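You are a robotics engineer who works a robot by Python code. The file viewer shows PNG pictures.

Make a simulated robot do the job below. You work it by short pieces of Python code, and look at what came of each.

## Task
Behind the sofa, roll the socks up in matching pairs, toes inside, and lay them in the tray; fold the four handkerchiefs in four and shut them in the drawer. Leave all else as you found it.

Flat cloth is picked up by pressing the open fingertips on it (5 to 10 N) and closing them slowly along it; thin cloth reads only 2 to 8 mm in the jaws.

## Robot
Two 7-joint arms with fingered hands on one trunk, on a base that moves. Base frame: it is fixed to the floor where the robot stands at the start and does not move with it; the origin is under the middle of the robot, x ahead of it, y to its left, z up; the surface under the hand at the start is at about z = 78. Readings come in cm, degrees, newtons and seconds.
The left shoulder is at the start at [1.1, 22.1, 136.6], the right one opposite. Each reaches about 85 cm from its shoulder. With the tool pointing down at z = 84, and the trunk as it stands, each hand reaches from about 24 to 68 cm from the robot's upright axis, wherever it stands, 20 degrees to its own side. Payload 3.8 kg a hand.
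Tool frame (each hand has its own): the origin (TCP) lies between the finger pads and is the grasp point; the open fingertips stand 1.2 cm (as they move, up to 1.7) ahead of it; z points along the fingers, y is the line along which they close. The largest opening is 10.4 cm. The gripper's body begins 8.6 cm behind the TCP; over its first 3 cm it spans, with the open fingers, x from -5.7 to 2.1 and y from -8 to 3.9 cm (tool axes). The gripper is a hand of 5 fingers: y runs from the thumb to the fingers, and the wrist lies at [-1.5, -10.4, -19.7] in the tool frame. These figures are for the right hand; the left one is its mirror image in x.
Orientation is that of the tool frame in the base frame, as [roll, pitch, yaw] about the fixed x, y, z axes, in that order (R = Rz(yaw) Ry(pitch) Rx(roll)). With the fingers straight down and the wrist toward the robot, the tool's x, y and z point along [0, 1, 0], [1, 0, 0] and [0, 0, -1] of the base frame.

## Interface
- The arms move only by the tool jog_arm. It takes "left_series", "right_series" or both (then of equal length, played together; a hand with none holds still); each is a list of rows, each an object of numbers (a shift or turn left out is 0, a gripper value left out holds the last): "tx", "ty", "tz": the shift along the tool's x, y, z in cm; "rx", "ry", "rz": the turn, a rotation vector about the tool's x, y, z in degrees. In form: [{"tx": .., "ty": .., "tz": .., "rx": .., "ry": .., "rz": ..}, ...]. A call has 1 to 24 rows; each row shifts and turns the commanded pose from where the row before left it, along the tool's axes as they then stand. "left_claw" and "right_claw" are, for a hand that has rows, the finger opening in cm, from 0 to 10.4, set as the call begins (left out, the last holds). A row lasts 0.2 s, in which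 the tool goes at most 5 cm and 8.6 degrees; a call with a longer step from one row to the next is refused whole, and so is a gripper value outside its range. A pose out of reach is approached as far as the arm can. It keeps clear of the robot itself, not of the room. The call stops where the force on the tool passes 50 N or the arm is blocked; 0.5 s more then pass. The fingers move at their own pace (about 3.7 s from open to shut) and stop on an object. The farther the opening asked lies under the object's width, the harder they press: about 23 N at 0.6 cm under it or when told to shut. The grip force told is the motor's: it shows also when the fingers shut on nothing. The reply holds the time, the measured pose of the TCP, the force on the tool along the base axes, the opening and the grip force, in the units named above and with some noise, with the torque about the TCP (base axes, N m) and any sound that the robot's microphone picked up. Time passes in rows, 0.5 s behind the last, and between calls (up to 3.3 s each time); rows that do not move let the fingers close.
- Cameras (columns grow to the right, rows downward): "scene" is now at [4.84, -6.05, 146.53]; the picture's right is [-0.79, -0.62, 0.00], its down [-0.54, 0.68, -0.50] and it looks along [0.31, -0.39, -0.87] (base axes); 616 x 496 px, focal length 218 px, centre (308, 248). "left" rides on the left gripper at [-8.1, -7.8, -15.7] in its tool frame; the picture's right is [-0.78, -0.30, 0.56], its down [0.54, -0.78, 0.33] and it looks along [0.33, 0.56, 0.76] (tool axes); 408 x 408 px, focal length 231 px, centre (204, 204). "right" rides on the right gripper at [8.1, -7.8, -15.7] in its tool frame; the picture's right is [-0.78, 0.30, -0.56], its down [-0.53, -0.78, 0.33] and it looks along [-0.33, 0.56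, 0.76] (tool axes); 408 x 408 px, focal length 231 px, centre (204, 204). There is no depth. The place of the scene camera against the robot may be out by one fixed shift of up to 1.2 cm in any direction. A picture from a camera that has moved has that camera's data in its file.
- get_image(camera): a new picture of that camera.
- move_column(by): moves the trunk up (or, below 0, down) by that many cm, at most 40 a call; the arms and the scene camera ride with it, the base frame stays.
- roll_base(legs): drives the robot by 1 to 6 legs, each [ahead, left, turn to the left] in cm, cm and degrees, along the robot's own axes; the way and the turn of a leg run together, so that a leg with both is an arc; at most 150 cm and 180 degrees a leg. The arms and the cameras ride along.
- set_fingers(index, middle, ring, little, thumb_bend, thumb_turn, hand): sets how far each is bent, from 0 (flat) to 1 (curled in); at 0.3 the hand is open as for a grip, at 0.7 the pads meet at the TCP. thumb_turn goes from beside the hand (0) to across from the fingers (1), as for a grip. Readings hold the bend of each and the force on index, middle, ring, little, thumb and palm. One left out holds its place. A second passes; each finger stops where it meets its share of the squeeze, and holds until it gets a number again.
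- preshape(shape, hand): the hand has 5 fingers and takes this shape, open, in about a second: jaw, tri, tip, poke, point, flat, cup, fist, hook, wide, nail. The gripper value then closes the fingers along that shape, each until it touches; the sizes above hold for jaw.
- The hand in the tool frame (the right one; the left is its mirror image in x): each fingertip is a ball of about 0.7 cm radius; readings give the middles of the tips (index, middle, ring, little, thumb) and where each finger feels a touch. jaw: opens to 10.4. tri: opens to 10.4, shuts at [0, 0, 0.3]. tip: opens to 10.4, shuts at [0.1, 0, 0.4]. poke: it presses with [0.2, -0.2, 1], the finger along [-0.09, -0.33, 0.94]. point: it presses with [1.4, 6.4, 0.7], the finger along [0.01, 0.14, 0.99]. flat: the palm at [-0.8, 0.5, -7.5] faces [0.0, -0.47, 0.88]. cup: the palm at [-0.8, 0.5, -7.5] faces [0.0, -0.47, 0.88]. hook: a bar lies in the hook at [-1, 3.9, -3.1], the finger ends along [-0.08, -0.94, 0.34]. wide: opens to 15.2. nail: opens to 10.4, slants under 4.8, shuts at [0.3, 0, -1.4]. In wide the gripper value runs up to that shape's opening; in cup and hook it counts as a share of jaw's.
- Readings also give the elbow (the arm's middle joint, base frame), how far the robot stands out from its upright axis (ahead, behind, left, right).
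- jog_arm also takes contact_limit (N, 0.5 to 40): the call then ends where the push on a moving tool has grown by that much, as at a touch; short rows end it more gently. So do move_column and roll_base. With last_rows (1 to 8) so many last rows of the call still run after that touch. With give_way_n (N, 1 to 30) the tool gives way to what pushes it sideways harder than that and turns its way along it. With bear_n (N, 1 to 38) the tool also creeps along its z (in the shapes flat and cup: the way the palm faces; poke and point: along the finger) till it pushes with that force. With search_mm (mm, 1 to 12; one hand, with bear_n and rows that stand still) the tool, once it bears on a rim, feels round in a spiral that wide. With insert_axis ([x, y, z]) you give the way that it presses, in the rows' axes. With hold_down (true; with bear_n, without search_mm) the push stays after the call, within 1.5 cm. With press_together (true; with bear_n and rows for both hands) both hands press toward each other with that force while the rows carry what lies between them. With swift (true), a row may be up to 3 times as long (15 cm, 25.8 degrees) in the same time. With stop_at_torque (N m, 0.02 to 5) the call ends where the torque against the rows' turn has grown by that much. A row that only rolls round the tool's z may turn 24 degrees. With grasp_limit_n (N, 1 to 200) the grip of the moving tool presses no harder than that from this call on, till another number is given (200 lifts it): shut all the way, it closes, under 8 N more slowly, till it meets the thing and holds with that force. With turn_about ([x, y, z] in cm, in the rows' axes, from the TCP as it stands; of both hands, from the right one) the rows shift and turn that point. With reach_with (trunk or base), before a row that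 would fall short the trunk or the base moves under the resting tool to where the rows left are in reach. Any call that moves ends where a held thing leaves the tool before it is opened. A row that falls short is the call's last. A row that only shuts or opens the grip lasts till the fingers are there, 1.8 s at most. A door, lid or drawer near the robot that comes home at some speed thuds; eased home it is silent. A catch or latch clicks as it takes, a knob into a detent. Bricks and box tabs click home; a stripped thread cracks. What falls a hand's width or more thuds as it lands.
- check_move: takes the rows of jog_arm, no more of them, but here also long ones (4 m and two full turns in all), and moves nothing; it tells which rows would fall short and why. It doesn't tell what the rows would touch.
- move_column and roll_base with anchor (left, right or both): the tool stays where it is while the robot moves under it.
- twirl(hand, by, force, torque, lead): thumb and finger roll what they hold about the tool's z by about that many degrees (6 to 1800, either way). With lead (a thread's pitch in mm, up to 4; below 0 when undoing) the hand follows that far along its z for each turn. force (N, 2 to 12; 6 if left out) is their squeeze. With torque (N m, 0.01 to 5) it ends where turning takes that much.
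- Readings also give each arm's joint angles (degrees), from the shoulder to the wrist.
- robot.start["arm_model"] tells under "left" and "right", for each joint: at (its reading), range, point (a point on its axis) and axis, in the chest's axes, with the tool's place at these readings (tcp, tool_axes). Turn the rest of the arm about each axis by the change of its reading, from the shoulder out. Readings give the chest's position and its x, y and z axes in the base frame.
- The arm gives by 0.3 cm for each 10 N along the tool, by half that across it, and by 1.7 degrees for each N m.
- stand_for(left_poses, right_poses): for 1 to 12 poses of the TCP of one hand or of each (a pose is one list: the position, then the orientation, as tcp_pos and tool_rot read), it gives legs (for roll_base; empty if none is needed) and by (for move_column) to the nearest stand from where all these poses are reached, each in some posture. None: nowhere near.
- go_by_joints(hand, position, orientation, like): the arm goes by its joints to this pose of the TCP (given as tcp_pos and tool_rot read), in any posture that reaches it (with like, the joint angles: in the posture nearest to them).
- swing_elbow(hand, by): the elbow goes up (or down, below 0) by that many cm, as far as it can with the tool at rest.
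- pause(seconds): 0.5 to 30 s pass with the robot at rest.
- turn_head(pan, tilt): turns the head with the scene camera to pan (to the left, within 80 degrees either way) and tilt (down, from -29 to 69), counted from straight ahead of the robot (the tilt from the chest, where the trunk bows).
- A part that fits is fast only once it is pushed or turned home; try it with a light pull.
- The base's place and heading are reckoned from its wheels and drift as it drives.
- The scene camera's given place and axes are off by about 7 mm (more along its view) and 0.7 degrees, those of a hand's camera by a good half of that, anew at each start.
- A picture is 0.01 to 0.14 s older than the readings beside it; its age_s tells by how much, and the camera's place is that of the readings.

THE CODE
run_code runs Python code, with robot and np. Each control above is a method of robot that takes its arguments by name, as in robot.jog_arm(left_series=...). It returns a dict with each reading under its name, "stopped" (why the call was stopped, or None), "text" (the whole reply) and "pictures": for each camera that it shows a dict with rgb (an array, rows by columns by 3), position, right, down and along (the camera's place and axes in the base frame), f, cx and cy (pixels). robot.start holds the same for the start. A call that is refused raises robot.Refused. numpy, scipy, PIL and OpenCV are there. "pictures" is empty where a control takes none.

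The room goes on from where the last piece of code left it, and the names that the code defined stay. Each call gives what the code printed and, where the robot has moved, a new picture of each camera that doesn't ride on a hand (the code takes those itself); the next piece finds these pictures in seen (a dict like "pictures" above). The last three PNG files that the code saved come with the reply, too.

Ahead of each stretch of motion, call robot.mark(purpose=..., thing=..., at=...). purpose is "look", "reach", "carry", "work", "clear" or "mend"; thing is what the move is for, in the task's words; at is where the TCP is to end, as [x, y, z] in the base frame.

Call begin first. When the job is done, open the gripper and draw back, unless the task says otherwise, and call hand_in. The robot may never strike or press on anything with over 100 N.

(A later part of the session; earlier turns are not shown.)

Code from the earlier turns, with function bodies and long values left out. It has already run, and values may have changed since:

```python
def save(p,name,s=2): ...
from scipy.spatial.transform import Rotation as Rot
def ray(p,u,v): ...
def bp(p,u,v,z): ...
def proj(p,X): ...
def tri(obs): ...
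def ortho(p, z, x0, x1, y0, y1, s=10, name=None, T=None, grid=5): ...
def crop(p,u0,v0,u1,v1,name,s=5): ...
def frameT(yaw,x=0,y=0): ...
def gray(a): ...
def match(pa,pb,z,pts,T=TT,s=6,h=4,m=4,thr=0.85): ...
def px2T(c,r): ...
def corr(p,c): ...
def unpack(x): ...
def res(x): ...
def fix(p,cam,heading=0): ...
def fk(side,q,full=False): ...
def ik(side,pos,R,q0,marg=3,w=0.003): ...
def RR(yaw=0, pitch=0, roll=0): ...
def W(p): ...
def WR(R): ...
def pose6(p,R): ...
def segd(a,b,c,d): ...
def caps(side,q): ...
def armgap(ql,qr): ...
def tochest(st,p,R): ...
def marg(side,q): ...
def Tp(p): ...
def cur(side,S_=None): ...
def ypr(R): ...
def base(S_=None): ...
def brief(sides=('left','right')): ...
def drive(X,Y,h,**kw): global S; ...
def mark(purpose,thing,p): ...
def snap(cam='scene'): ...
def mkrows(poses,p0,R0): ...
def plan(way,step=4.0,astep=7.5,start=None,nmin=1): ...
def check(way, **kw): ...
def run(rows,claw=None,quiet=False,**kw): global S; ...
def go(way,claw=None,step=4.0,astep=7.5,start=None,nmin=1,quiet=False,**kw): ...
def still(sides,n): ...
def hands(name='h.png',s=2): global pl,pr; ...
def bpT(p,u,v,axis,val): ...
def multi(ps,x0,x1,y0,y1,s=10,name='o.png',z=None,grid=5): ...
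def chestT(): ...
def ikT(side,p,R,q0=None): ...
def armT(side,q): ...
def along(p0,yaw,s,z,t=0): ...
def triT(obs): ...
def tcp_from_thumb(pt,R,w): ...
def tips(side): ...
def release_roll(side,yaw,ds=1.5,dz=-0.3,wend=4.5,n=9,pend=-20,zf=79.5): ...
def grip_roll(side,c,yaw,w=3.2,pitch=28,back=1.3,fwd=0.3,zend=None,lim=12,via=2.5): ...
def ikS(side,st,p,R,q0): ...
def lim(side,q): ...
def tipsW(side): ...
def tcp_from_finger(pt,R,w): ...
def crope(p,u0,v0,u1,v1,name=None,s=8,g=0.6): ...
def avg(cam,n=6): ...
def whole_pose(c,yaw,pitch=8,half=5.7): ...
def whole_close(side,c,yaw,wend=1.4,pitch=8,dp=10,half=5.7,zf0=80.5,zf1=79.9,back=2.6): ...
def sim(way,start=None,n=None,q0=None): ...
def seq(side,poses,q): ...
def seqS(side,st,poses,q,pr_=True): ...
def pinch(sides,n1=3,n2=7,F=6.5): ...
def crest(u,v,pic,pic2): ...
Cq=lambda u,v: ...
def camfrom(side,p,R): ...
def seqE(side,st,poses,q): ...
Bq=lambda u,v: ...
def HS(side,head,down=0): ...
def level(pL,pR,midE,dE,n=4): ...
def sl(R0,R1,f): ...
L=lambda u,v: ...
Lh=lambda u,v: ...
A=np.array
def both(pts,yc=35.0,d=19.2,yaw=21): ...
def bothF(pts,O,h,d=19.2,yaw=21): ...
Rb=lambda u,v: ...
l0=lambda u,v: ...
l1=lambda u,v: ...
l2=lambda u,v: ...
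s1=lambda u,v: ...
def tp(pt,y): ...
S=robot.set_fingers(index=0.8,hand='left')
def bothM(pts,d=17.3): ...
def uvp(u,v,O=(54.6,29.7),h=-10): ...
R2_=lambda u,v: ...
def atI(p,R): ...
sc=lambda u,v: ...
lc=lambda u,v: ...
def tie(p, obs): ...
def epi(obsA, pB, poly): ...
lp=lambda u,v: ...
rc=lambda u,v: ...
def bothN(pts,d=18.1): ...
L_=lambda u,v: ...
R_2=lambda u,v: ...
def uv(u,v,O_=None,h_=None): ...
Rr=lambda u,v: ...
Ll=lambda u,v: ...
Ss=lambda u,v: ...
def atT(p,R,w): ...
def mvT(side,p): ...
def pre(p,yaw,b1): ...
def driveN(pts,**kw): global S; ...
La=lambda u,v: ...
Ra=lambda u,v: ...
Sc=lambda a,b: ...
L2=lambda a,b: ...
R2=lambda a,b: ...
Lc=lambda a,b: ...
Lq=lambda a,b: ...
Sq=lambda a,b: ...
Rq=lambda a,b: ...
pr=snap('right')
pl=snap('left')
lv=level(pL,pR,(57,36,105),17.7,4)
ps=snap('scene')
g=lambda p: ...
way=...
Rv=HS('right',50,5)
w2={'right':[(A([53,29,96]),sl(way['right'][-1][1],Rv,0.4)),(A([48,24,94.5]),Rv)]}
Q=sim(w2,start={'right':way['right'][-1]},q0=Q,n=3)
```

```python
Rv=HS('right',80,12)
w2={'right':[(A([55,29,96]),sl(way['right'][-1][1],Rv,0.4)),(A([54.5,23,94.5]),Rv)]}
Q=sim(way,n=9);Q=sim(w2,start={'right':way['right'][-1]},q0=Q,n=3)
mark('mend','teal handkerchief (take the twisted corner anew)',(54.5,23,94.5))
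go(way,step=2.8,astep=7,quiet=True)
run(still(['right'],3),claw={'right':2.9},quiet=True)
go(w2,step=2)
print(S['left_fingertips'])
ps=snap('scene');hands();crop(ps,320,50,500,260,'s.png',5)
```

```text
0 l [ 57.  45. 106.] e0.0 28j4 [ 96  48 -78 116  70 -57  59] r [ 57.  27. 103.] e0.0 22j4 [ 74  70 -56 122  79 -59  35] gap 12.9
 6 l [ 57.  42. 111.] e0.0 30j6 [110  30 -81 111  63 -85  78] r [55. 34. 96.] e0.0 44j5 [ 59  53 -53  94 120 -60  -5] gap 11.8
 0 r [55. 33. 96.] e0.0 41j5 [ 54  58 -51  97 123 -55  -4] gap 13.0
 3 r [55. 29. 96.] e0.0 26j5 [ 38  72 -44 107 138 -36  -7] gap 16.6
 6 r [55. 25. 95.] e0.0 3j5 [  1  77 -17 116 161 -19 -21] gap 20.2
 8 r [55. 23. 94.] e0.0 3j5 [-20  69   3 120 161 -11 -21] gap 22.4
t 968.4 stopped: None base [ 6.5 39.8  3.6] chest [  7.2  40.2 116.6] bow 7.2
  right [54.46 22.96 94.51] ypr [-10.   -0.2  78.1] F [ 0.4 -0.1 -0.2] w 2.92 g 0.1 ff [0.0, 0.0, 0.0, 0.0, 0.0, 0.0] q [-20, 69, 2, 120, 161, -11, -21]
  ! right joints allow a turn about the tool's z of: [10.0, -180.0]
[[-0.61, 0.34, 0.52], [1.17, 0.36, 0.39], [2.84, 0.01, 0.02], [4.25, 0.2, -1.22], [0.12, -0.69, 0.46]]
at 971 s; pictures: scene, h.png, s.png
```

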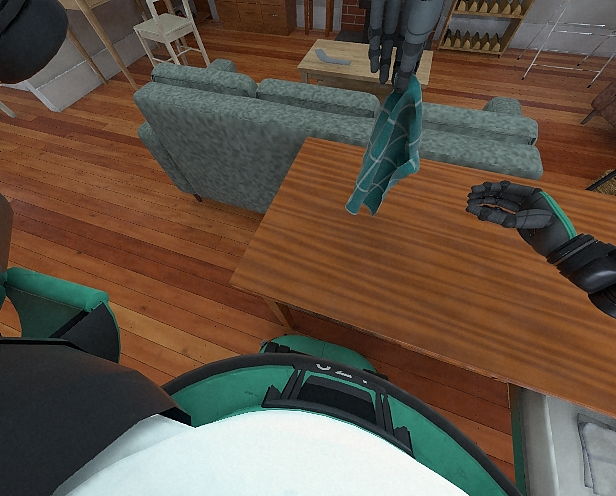

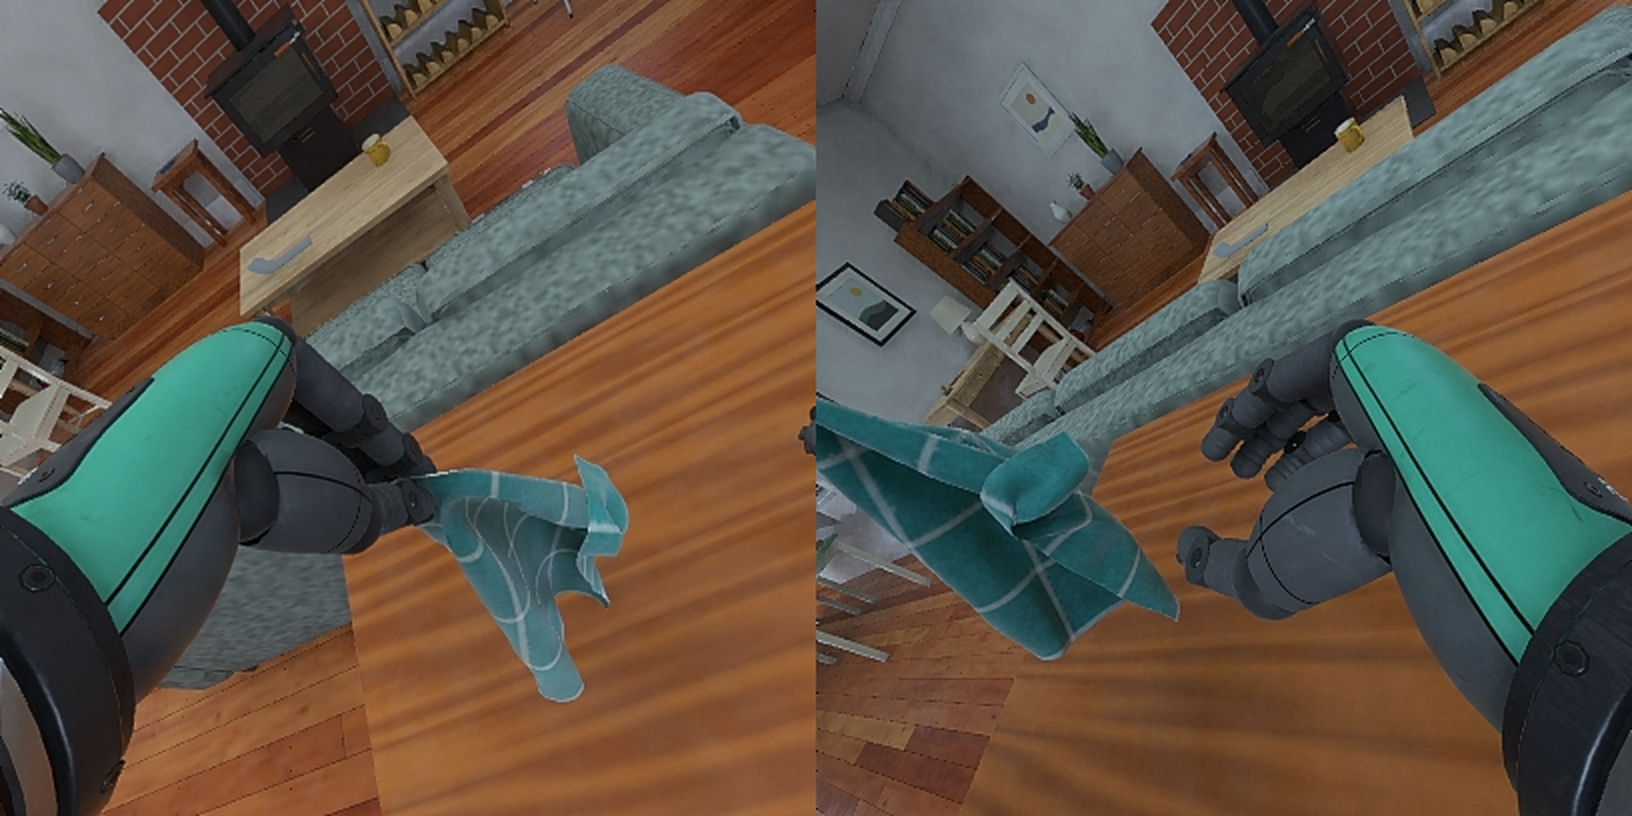

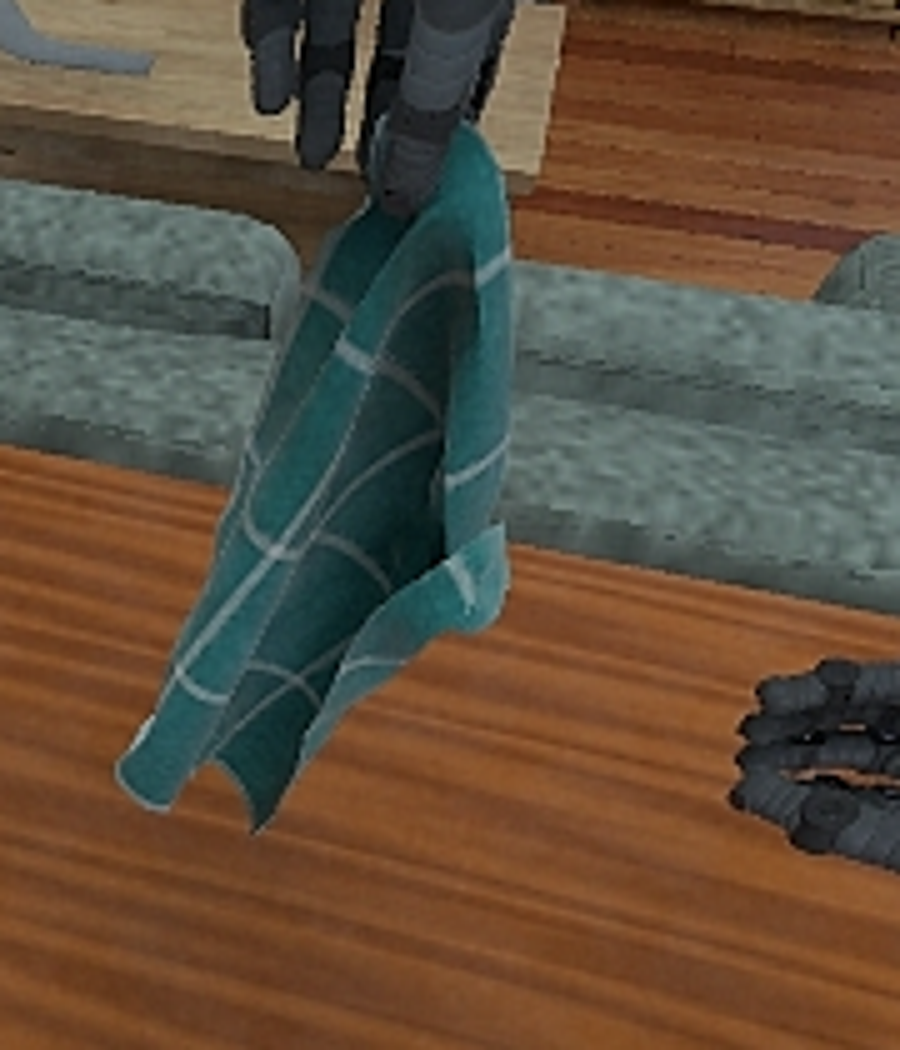

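```python
pl=avg('left',3);pr=avg('right',3)
crop(g(pl),200,215,330,360,'l.png',8);crop(g(pr),20,195,195,340,'r.png',7);crop(g(ps),370,120,440,200,'s.png',13)
```

```text
at 977 s; pictures: l.png, r.png, s.png
```

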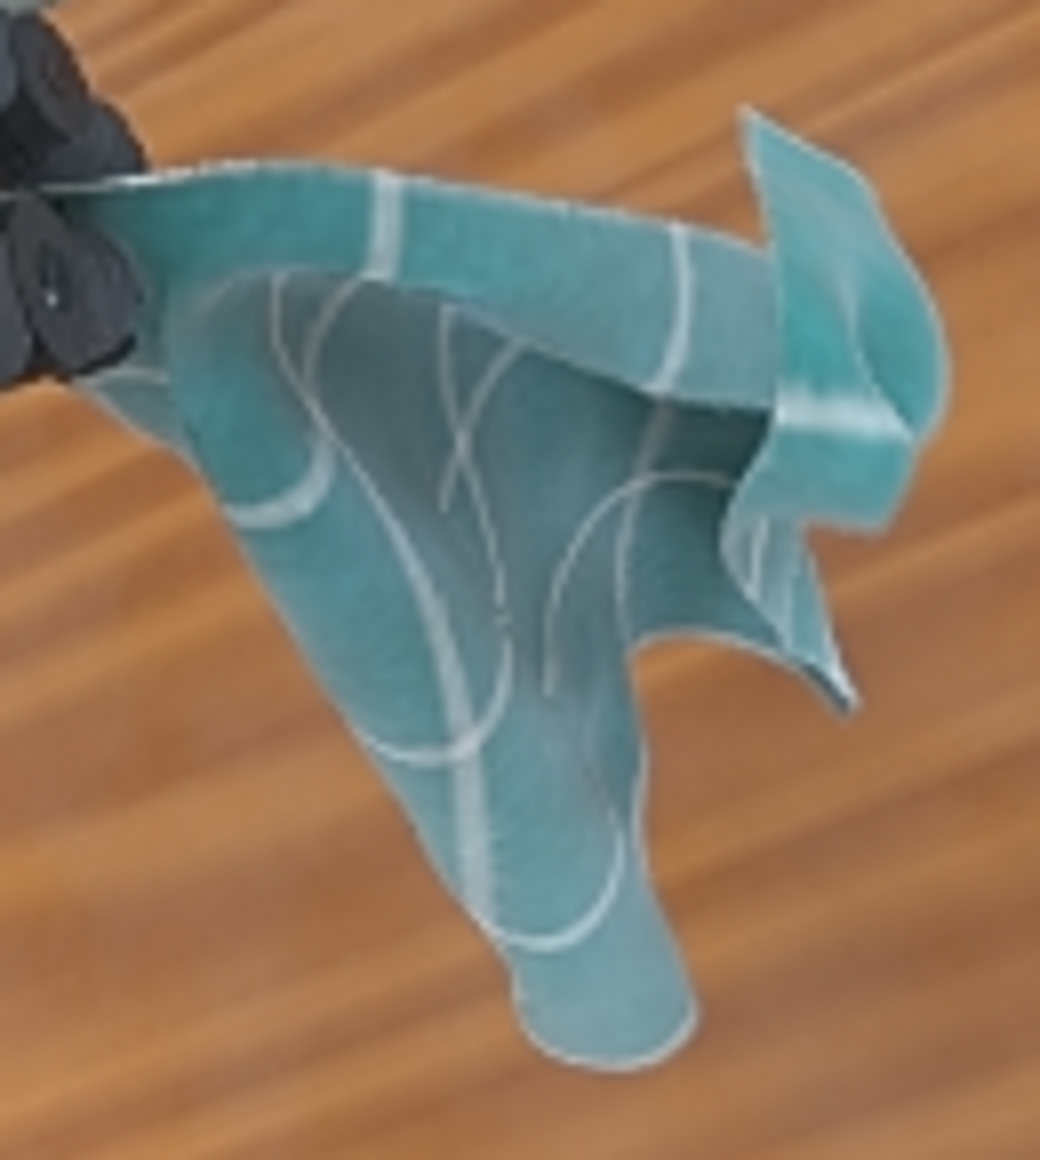

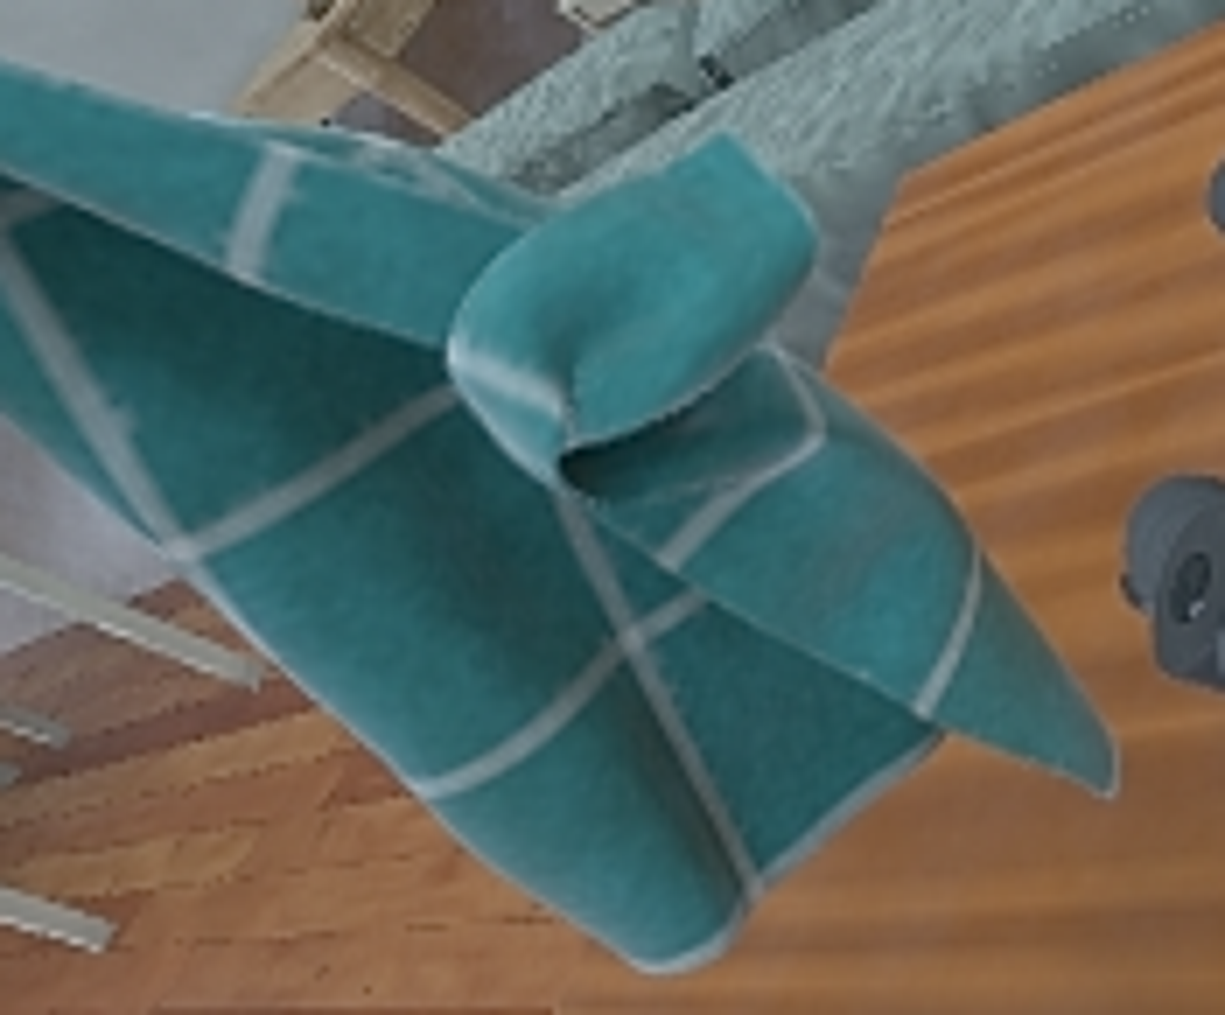

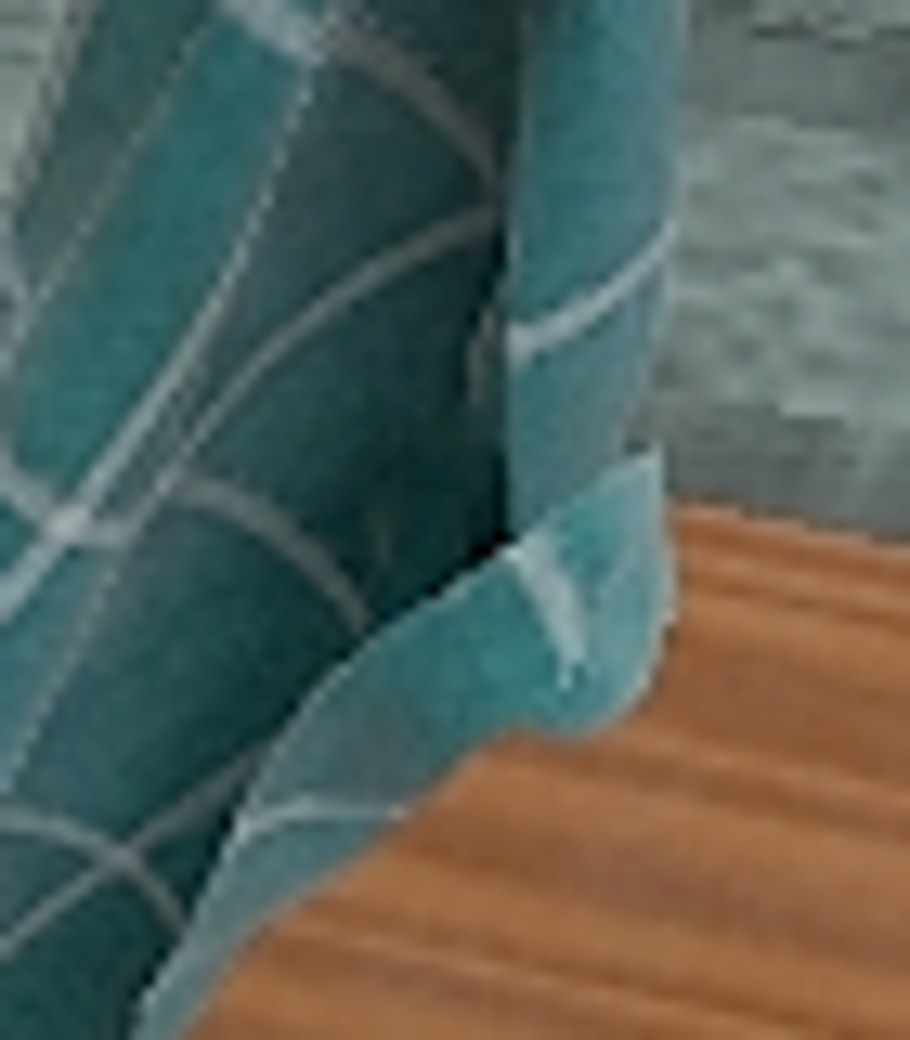

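```python
Lq=lambda a,b:(pl,200+a/8,215+b/8);Rq=lambda a,b:(pr,20+a/7,195+b/7);Sq=lambda a,b:(ps,370+a/13,120+b/13)
for n,o in dict(tip=[Lq(745,108),Rq(725,132)],h2_6=[Lq(778,410),Rq(452,355)],apex=[Lq(912,438),Rq(567,425)],h1a=[Lq(862,178),Rq(812,228)],h2_12=[Lq(735,580),Rq(668,565)],h2_18=[Lq(790,655),Rq(920,712)],C3=[Lq(852,715),Rq(1112,797)],h1_12=[Lq(678,228),Rq(285,148)],r12=[Lq(660,390),Rq(240,275)],pleat=[Lq(600,1070),Rq(660,970)],fold=[Lq(885,525),Rq(560,475)]).items(): print(n,*triT(o))
print(cur('left')[0],Tp(pl['position']),Tp(pr['position']))
```

```text
tip [61.21 34.9  97.37] 1.0
h2_6 [56.13 36.69 98.95] 0.9
apex [55.51 35.33 97.28] 1.4
h1a [60.   33.89 95.59] 1.5
h2_12 [55.79 38.9  93.24] 1.7
h2_18 [55.82 39.28 86.87] 2.5
C3 [55.8  39.15 81.54] 0.6
h1_12 [ 57.53  36.51 102.67] 0.7
r12 [ 56.01  37.73 101.96] 0.4
pleat [51.03 45.68 86.76] 0.6
fold [54.95 36.22 96.67] 0.4
[ 56.95101037  41.95342677 111.01      ] [ 46.82314468  35.49689127 126.28475567] [ 44.77351153  10.86754324 105.59520671]
at 977 s; pictures: none, as the robot has not moved
```

```python
Rv=HS('right',92,15)
way={'left':[(A([58,42,111.5]),RR(-28,6,-4)),(A([59,42,112]),RR(-56,4,-2))],'right':[(A([54.5,25,99]),HS('right',86,14)),(A([54.5,28,103]),Rv)]}
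Q=sim(way,n=3)
rows=plan(way);print(robot.check_move(left_series=rows['left'],right_series=rows['right'])['text'][:200])
```

```text
0 l [ 57.  42. 111.] e0.0 34j4 [109  32 -81 110  66 -80  70] r [54. 23. 96.] e0.0 3j5 [-20  71   3 121 161 -11 -18] gap 21.5
 3 l [ 58.  42. 112.] e0.0 40j4 [106  35 -77 104  77 -70  42] r [54. 25. 99.] e0.0 3j5 [-16  79   2 122 161 -12 -12] gap 18.5
 6 l [ 59.  42. 112.] e0.0 47j6 [102  33 -72  95  91 -68  12] r [ 54.  27. 102.] e0.0 8j5 [  4  83 -13 123 156 -14  -2] gap 15.2
 7 l [ 59.  42. 112.] e0.0 45j6 [101  31 -71  91  95 -70   2] r [ 54.  28. 103.] e0.0 15j5 [ 13  83 -20 123 149 -15   5] gap 14.0
every row is in reach
left fingertips at the last pose, as now bent (base frame): [[69.3, 19.1, 111.6], [70.9, 19.5, 111.6], [72.5, 20.3, 112.0], [73.9, 20.6, 113.1], [69.7, 20.3, 111.6]]
right finger
at 982 s; pictures: scene
```

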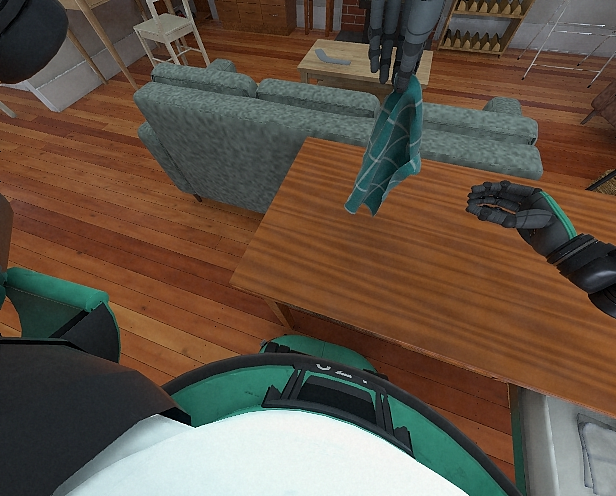

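```python
mark('mend','teal handkerchief (turn the dog-ear out)',(54.5,38,103))
go(way,claw={'right':2.3},step=2.5,astep=6)
print(S['left_fingertips'])
ps=snap('scene');pl=snap('left');pr=snap('right')
crop(g(pl),190,190,360,380,'l.png',6);crop(g(pr),20,150,260,370,'r.png',5);crop(g(ps),340,50,500,240,'s.png',6)
```

```text
t 985.0 stopped: None base [ 6.5 39.8  3.6] chest [  7.3  40.1 116.5] bow 7.3
  left [ 59.1   41.92 112.  ] ypr [-55.9   4.1  -1.9] F [-0.6 -0.5 -0.3] w 0.0 g 12.4 ff [0.0, 0.0, 0.0, 0.0, 0.0, 0.0] q [102, 31, -71, 91, 95, -70, 2]
  right [ 54.52  27.99 102.98] ypr [ 1.9 -0.  74.9] F [ 0.5 -0.4 -0.3] w 2.23 g 0.0 ff [0.0, 0.1, 0.0, 0.1, 0.1, 0.1] q [8, 81, -14, 123, 142, -16, 12]
  ! left joints allow a turn about the tool's z of: [80.0, -160.0]
  ! right joints allow a turn about the tool's z of: [0.0, -190.0]
[[-0.61, 0.34, 0.52], [1.17, 0.36, 0.39], [2.84, 0.01, 0.02], [4.25, 0.2, -1.22], [0.12, -0.69, 0.46]]
at 987 s; pictures: scene, l.png, r.png, s.png
```

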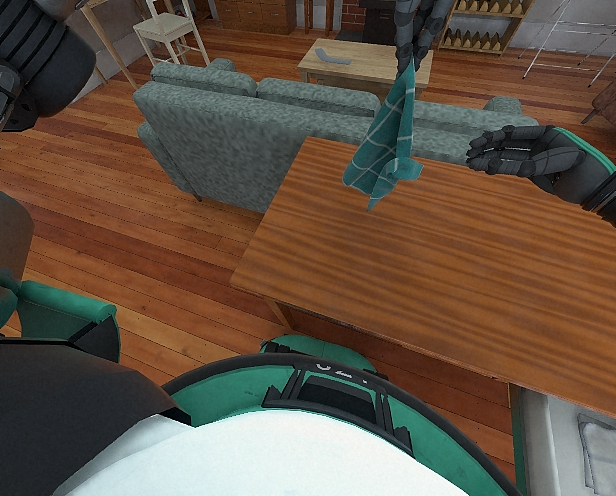

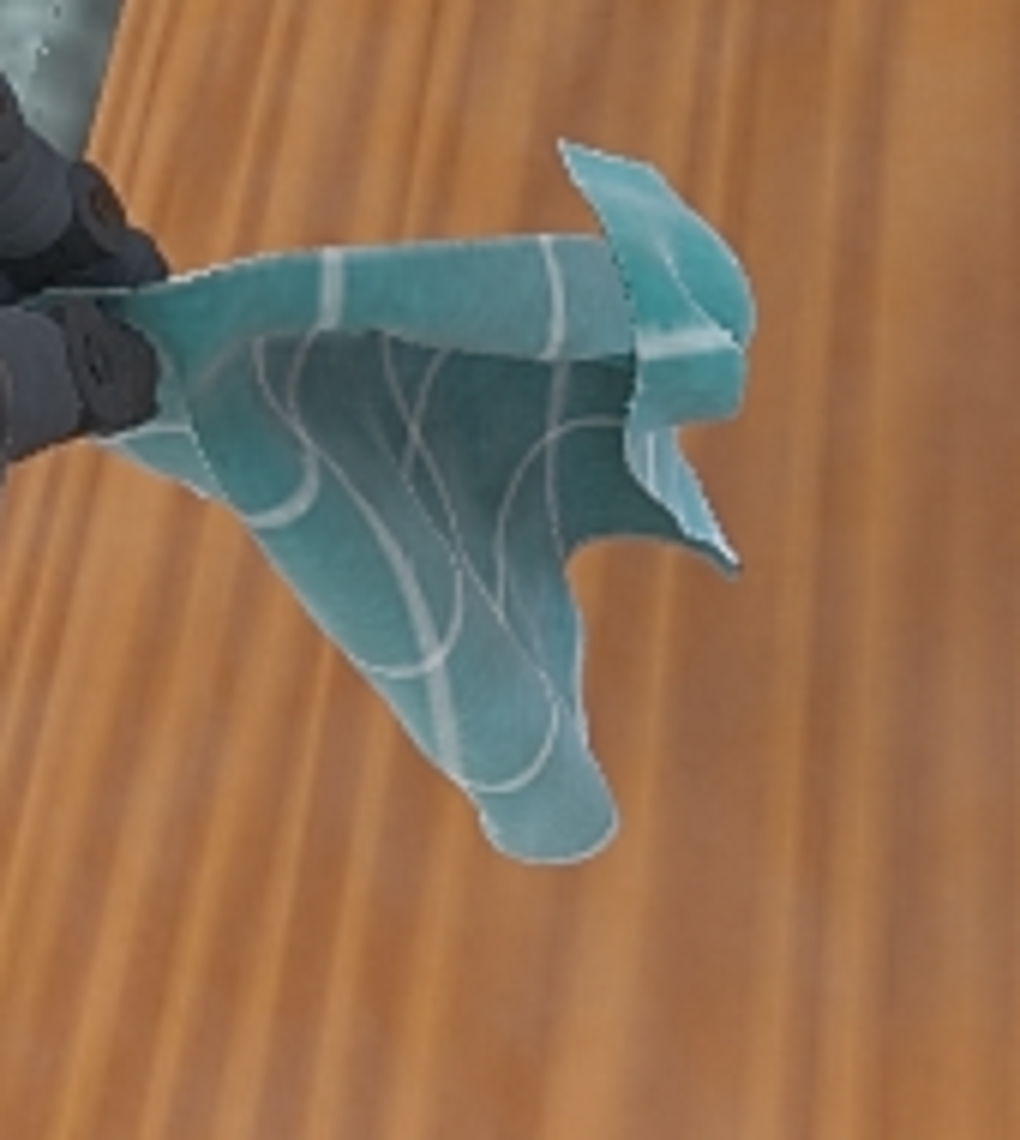

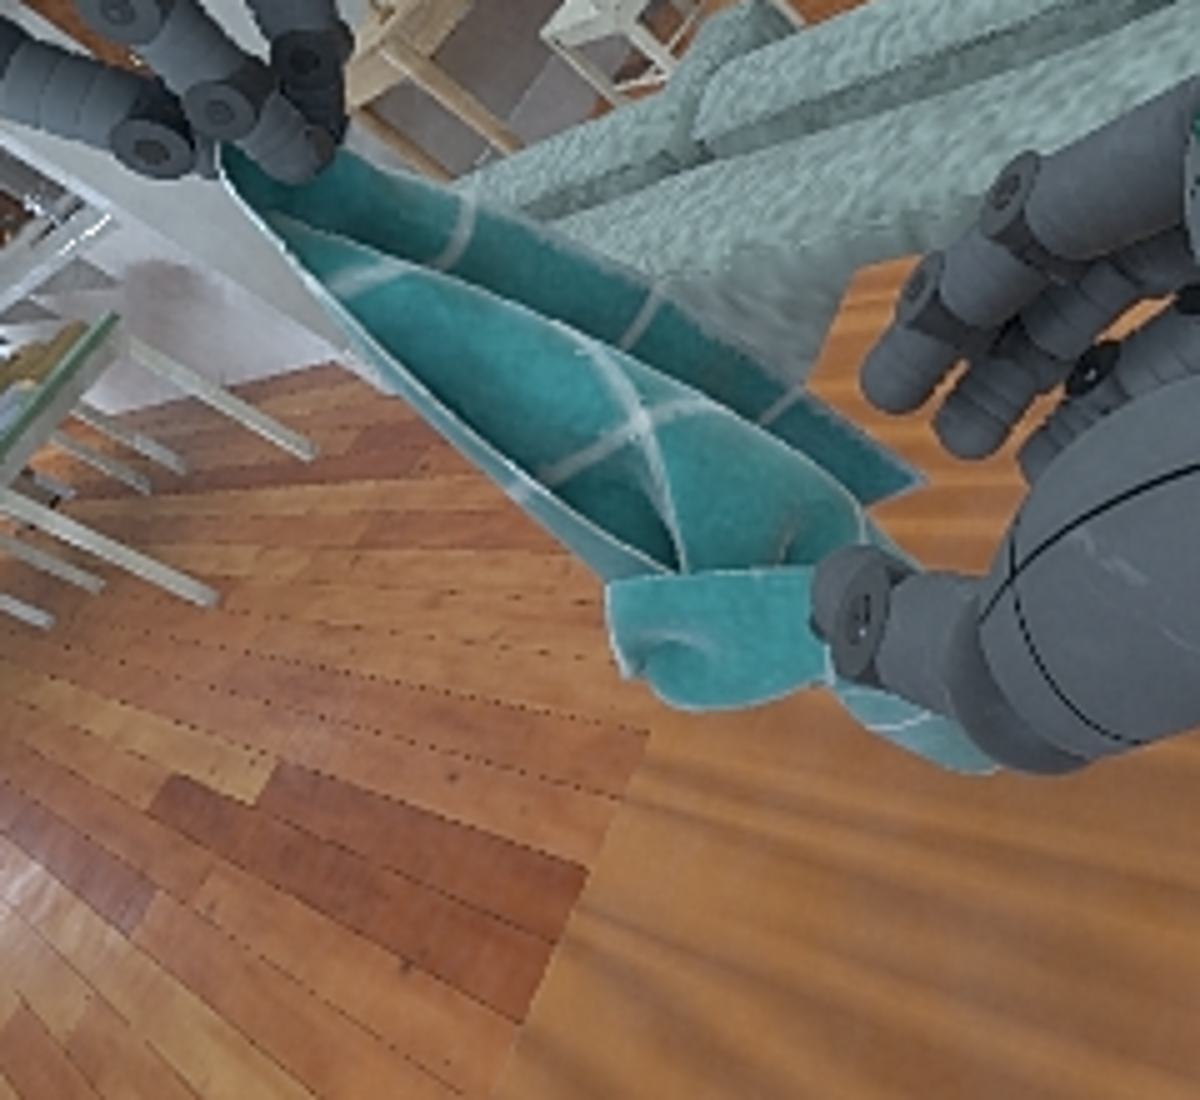

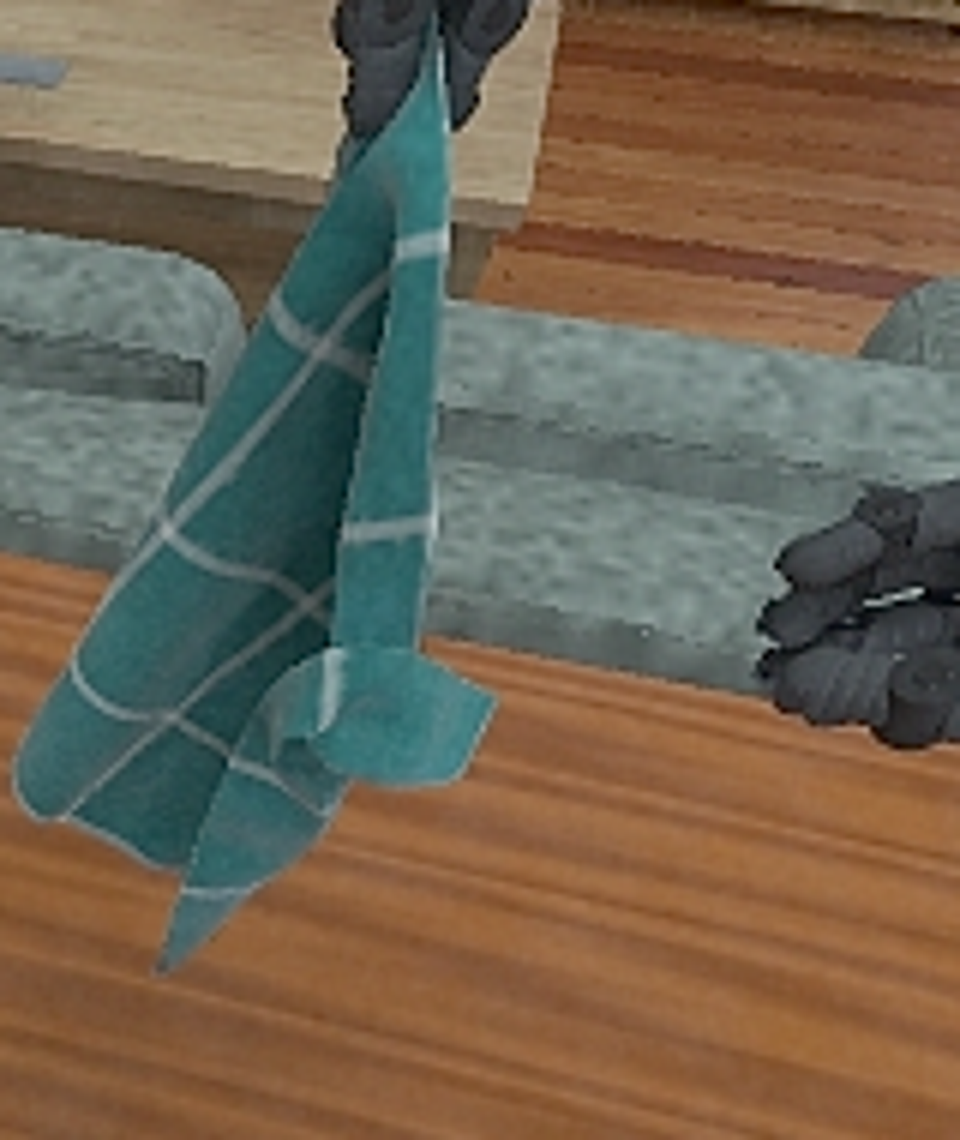

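```python
Lq=lambda a,b:(pl,190+a/6,190+b/6);Rq=lambda a,b:(pr,20+a/5,150+b/5);Sq=lambda a,b:(ps,340+a/6,50+b/6)
for n,o in dict(h1_12=[Lq(545,238),Rq(527,483)],h1_12s=[Lq(545,238),Sq(432,520)],r12=[Lq(550,357),Sq(345,535)],r12r=[Lq(550,357),Rq(510,492)],h1_18=[Lq(332,252),Rq(328,293)],h2_6=[Lq(637,345),Rq(608,590)],h2_6s=[Lq(637,345),Sq(335,650)],tip=[Lq(560,142),Sq(497,700)],apex=[Lq(735,348),Rq(640,672)],C3=[Lq(738,572),Sq(160,972)],bulge=[Lq(750,300),Rq(700,708)]).items(): print(n,*triT(o))
print(tips('right').round(1))
```

```text
h1_12 [ 54.87  38.06 104.37] 5.2
h1_12s [ 55.71  38.02 103.26] 3.8
r12 [ 55.62  40.03 102.45] 4.3
r12r [ 54.91  39.92 103.72] 3.7
h1_18 [ 56.36  40.09 109.48] 3.9
h2_6 [ 54.1   38.89 100.9 ] 5.1
h2_6s [54.94 39.06 99.38] 5.3
tip [57.91 33.58 96.49] 3.6
apex [52.77 38.38 99.45] 4.8
C3 [56.28 40.97 81.48] 3.0
bulge [52.63 37.15 98.42] 6.0
[[ 56.4  28.6 103.5]
 [ 56.4  28.1 101.8]
 [ 56.5  27.2 100.3]
 [ 56.7  25.8  99.2]
 [ 52.5  28.2 102.8]]
at 987 s; pictures: none, as the robot has not moved
```

```python
pl0,pr0,ps0=pl,pr,ps
ps=snap('scene');pl=snap('left');pr=snap('right')
crop(g(pl),190,190,360,380,'l.png',6);crop(g(pr),20,150,260,370,'r.png',5);crop(g(ps),340,50,500,240,'s.png',6)
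```

```text
at 991 s; pictures: l.png, r.png, s.png
```

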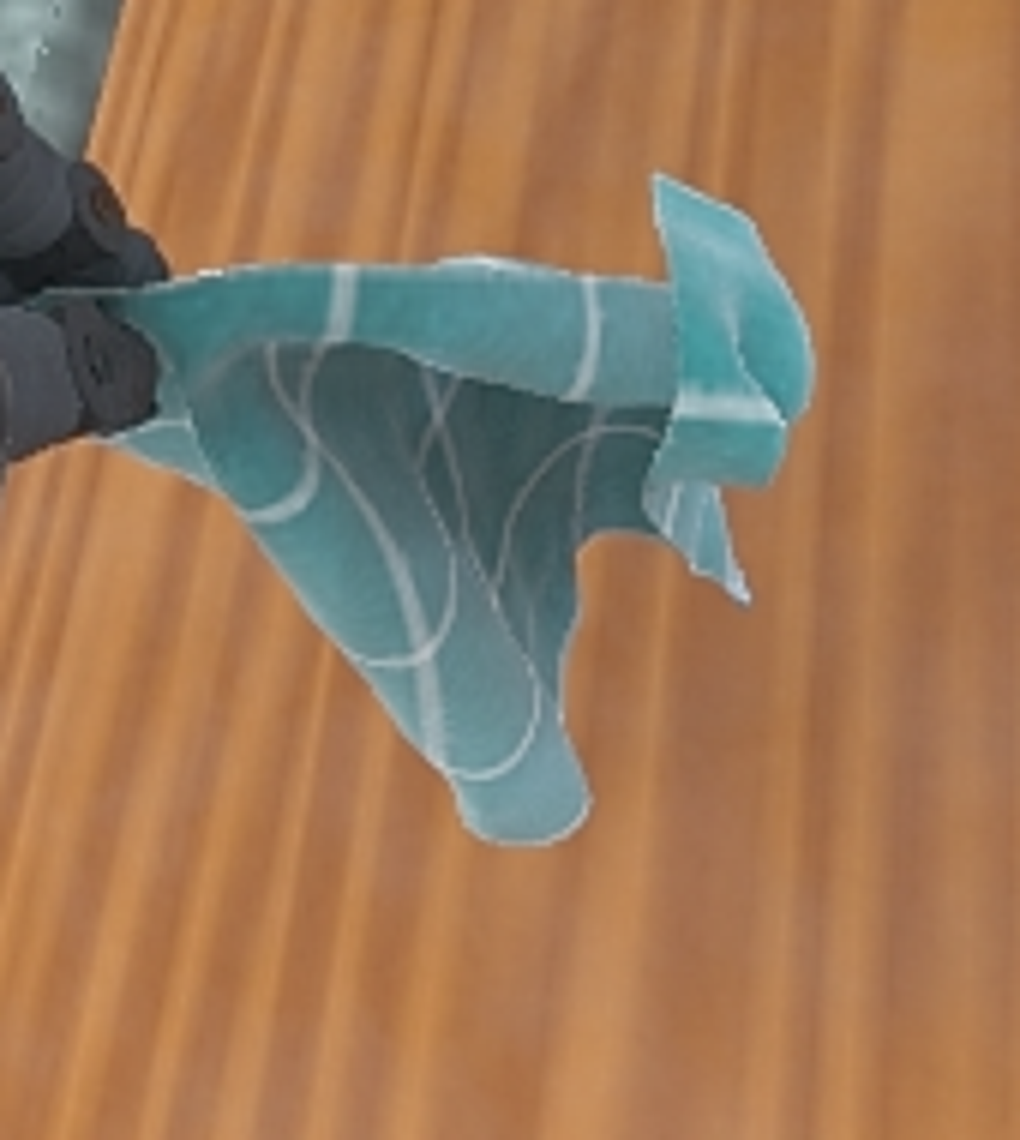

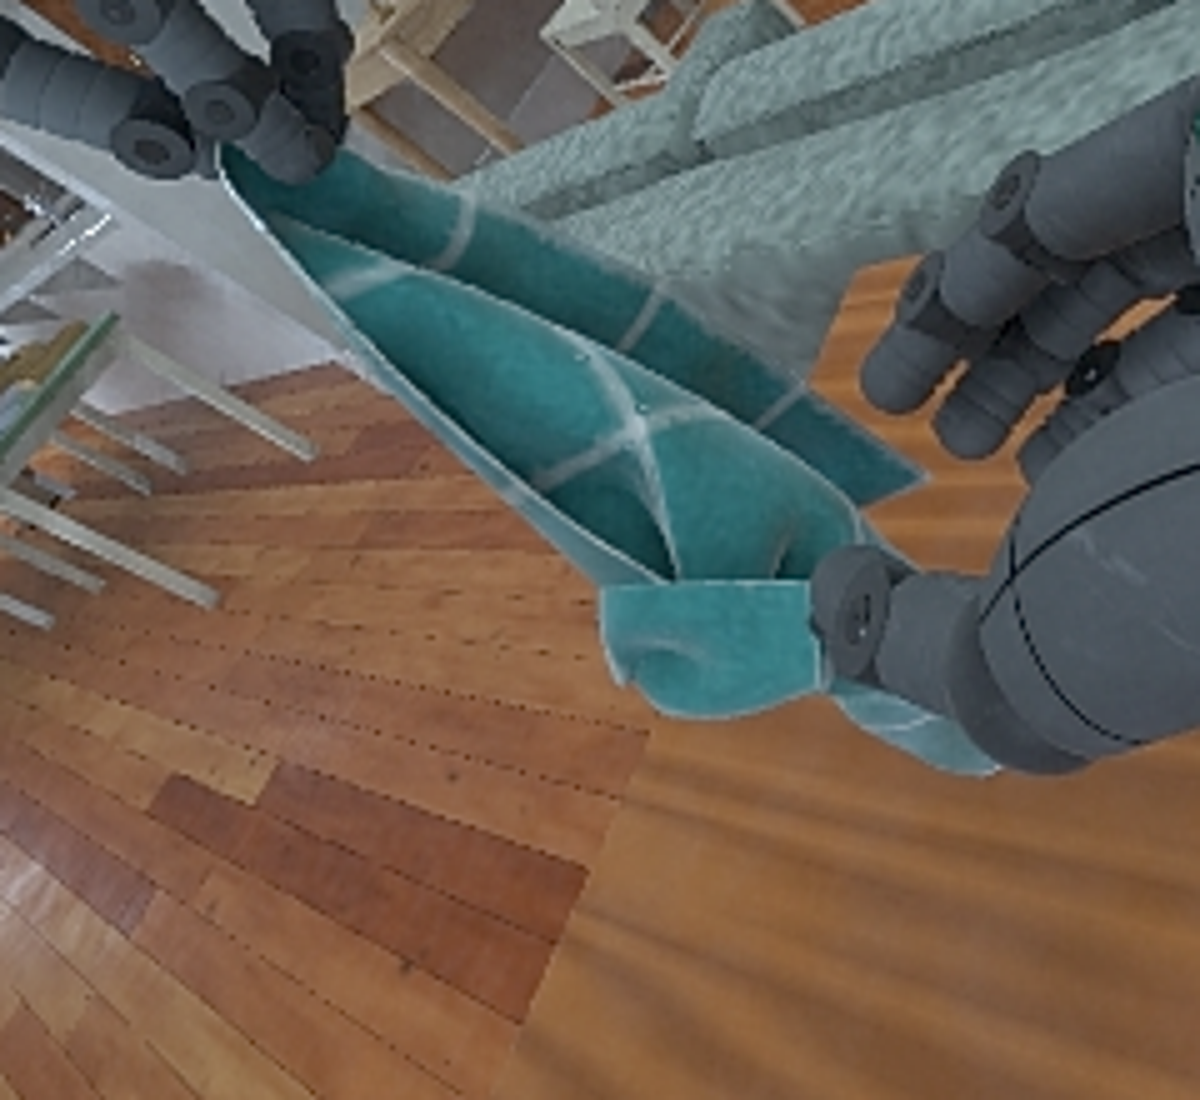

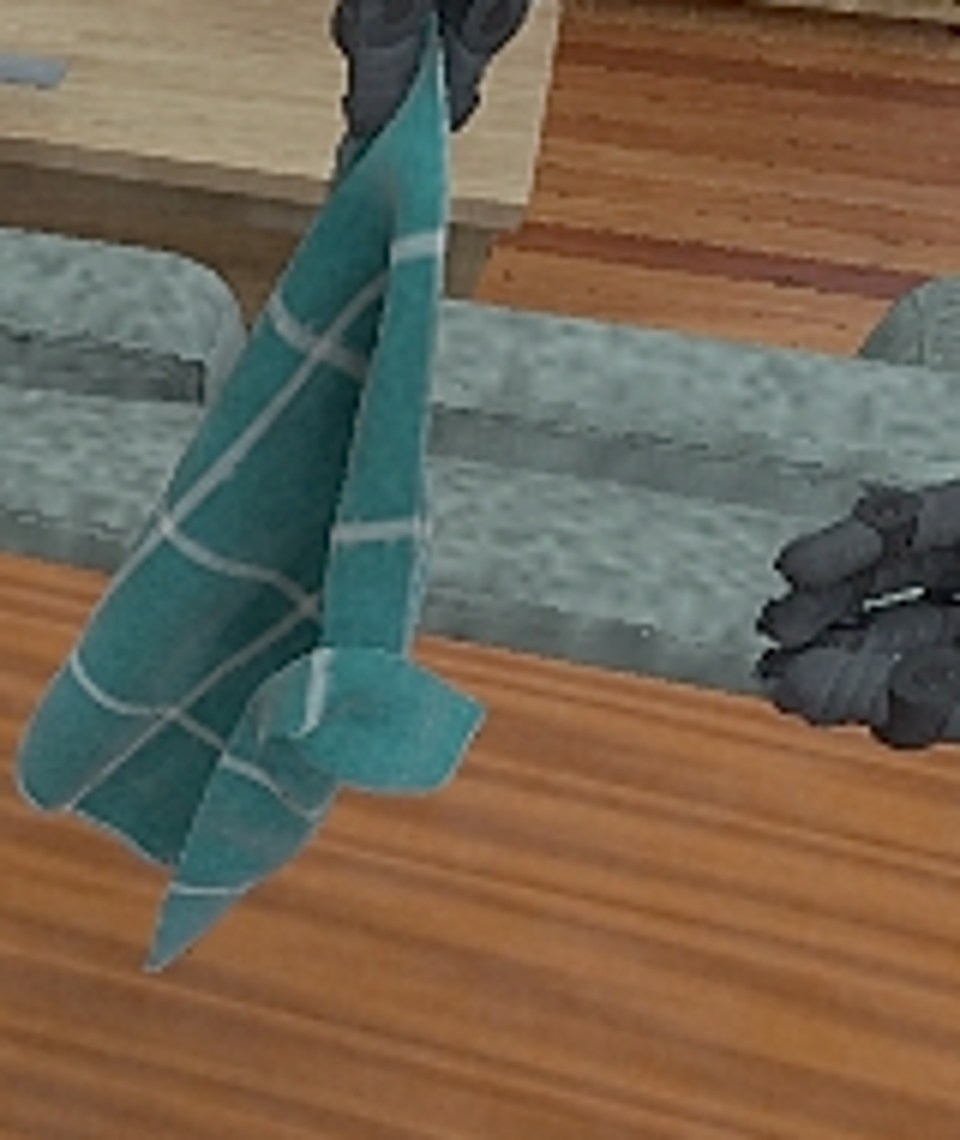

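```python
Lq=lambda a,b:(pl,190+a/6,190+b/6);Rq=lambda a,b:(pr,20+a/5,150+b/5);Sq=lambda a,b:(ps,340+a/6,50+b/6)
L0=lambda a,b:(pl0,190+a/6,190+b/6);R0=lambda a,b:(pr0,20+a/5,150+b/5);S0=lambda a,b:(ps0,340+a/6,50+b/6)
for n,o in dict(tip=[Lq(657,175),L0(560,142),Sq(485,708),S0(497,700),Rq(815,582),R0(822,566)],h1a=[Lq(747,217),L0(655,168),Sq(440,785),S0(455,778),Rq(820,688),R0(828,680)],h2_6=[Lq(677,405),L0(637,345),Rq(603,592),R0(608,590),Sq(323,650),S0(335,650)],h1_12=[Lq(590,280),L0(545,238),Rq(525,488),R0(527,483),Sq(422,525),S0(432,520)],apex=[Lq(780,420),L0(735,348),Rq(630,680),R0(640,672),Sq(305,733),S0(322,733)]).items(): print(n,*triT(o),triT(o[2:]) )
```

```text
tip [55.57 34.61 98.47] 13.4 (array([55.18, 34.84, 98.34]), np.float64(2.5))
h1a [53.84 34.92 96.9 ] 14.6 (array([53.36, 35.28, 96.71]), np.float64(1.3))
h2_6 [ 53.96  39.62 100.28] 9.3 (array([ 53.76,  39.95, 100.13]), np.float64(1.0))
h1_12 [ 54.7   38.48 103.96] 7.6 (array([ 54.47,  38.68, 103.87]), np.float64(1.0))
apex [52.53 39.28 98.65] 10.9 (array([52.33, 39.68, 98.47]), np.float64(1.9))
at 991 s; pictures: none, as the robot has not moved
```

```python
Gh=A([54.2,36.05,98.1]);Rg=HS('right',103,8);z_=Rg[:,2]
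rollz=lambda R,a:R@Rot.from_euler('z',a,degrees=True).as_matrix()
way={'right':[(Gh-5*z_+A([0.2,0,0.6]),Rg),(Gh-2.8*z_,Rg)]}
w2={'right':[(Gh-0.35*z_,Rg)]}
w3={'right':[(Gh+A([-1.2,0,-0.6]),rollz(Rg,-55)),(Gh+A([-1.4,0.2,-2.4]),rollz(Rg,-110)),(Gh+A([-0.5,0.4,-4.4]),rollz(Rg,-160))]}
allw={'right':way['right']+w2['right']+w3['right']}
Q=sim(allw,n=3)
rows=plan(allw,5,20);print(len(rows['right']),robot.check_move(right_series=rows['right'])['text'][:200])
```

```text
0 r [ 55.  29. 101.] e0.0 26j5 [ 17  68 -22 115 138 -27   9] gap 14.0
 3 r [54. 36. 98.] e0.0 31j5 [ 19  53 -28 111 133 -30  -1] gap 12.5
 6 r [53. 36. 98.] e0.0 27j5 [ 14  38 -18 104 137 -44 -30] gap 12.4
 9 r [53. 36. 98.] e0.0 24j5 [ 16  28 -14  94 140 -61 -53] gap 12.1
12 r [53. 36. 97.] e0.0 23j5 [ 23  21 -13  82 141 -78 -73] gap 12.0
15 r [53. 36. 96.] e0.0 20j6 [ 31  17 -13  70 139 -95 -92] gap 12.1
18 r [53. 36. 95.] e0.0 5j6 [  40   14  -15   58  135 -110 -111] gap 12.4
21 r [53. 36. 95.] e0.0 3j6 [  59   26  -58   50  159 -112 -148] gap 12.7
24 r [54. 36. 94.] e0.8 3j6 [  65   28  -66   51  154 -112 -169] gap 13.1
24 r [54. 36. 94.] e0.8 3j6 [  65   28  -66   51  154 -112 -169] gap 13.1
24 every row is in reach
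right fingertips at the last pose, as now bent (base frame): [[60.8, 16.9, 93.7], [61.4, 17.0, 95.3], [62.0, 16.8, 96.9], [62.2, 15.8, 98.5], [64.7, 16.2, 93.0]]
at 991 s; pictures: scene
```

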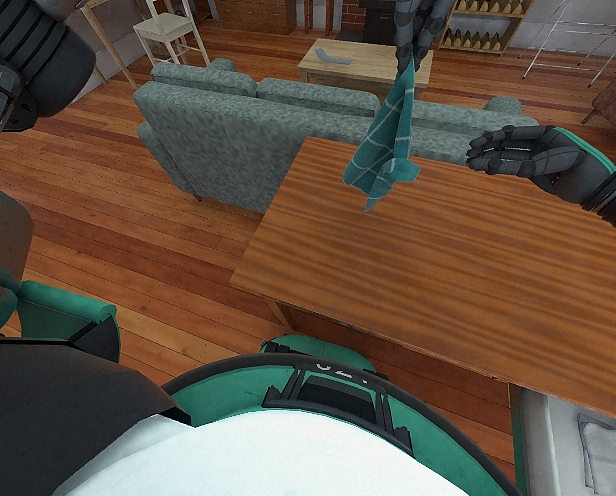

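```python
go(way,claw={'right':3.7},step=2,quiet=True)
go(w2,step=1.2)
ps=snap('scene');pl=snap('left');pr=snap('right')
crop(g(pl),260,170,408,310,'l.png',7);crop(g(pr),90,170,260,320,'r.png',7);crop(g(ps),370,120,470,200,'s.png',10)
```

```text
t 993.0 stopped: None base [ 6.5 39.8  3.6] chest [  7.3  40.1 116.5] bow 7.3
  right [54.28 35.71 98.2 ] ypr [12.8  0.  82.2] F [ 0.5 -0.2  0.2] w 3.58 g 0.1 ff [0.1, 0.0, 0.0, 0.0, 0.1, 0.0] q [23, 57, -31, 112, 130, -27, 11]
  ! right joints allow a turn about the tool's z of: [180.0, -170.0]
at 995 s; pictures: scene, l.png, r.png, s.png
```

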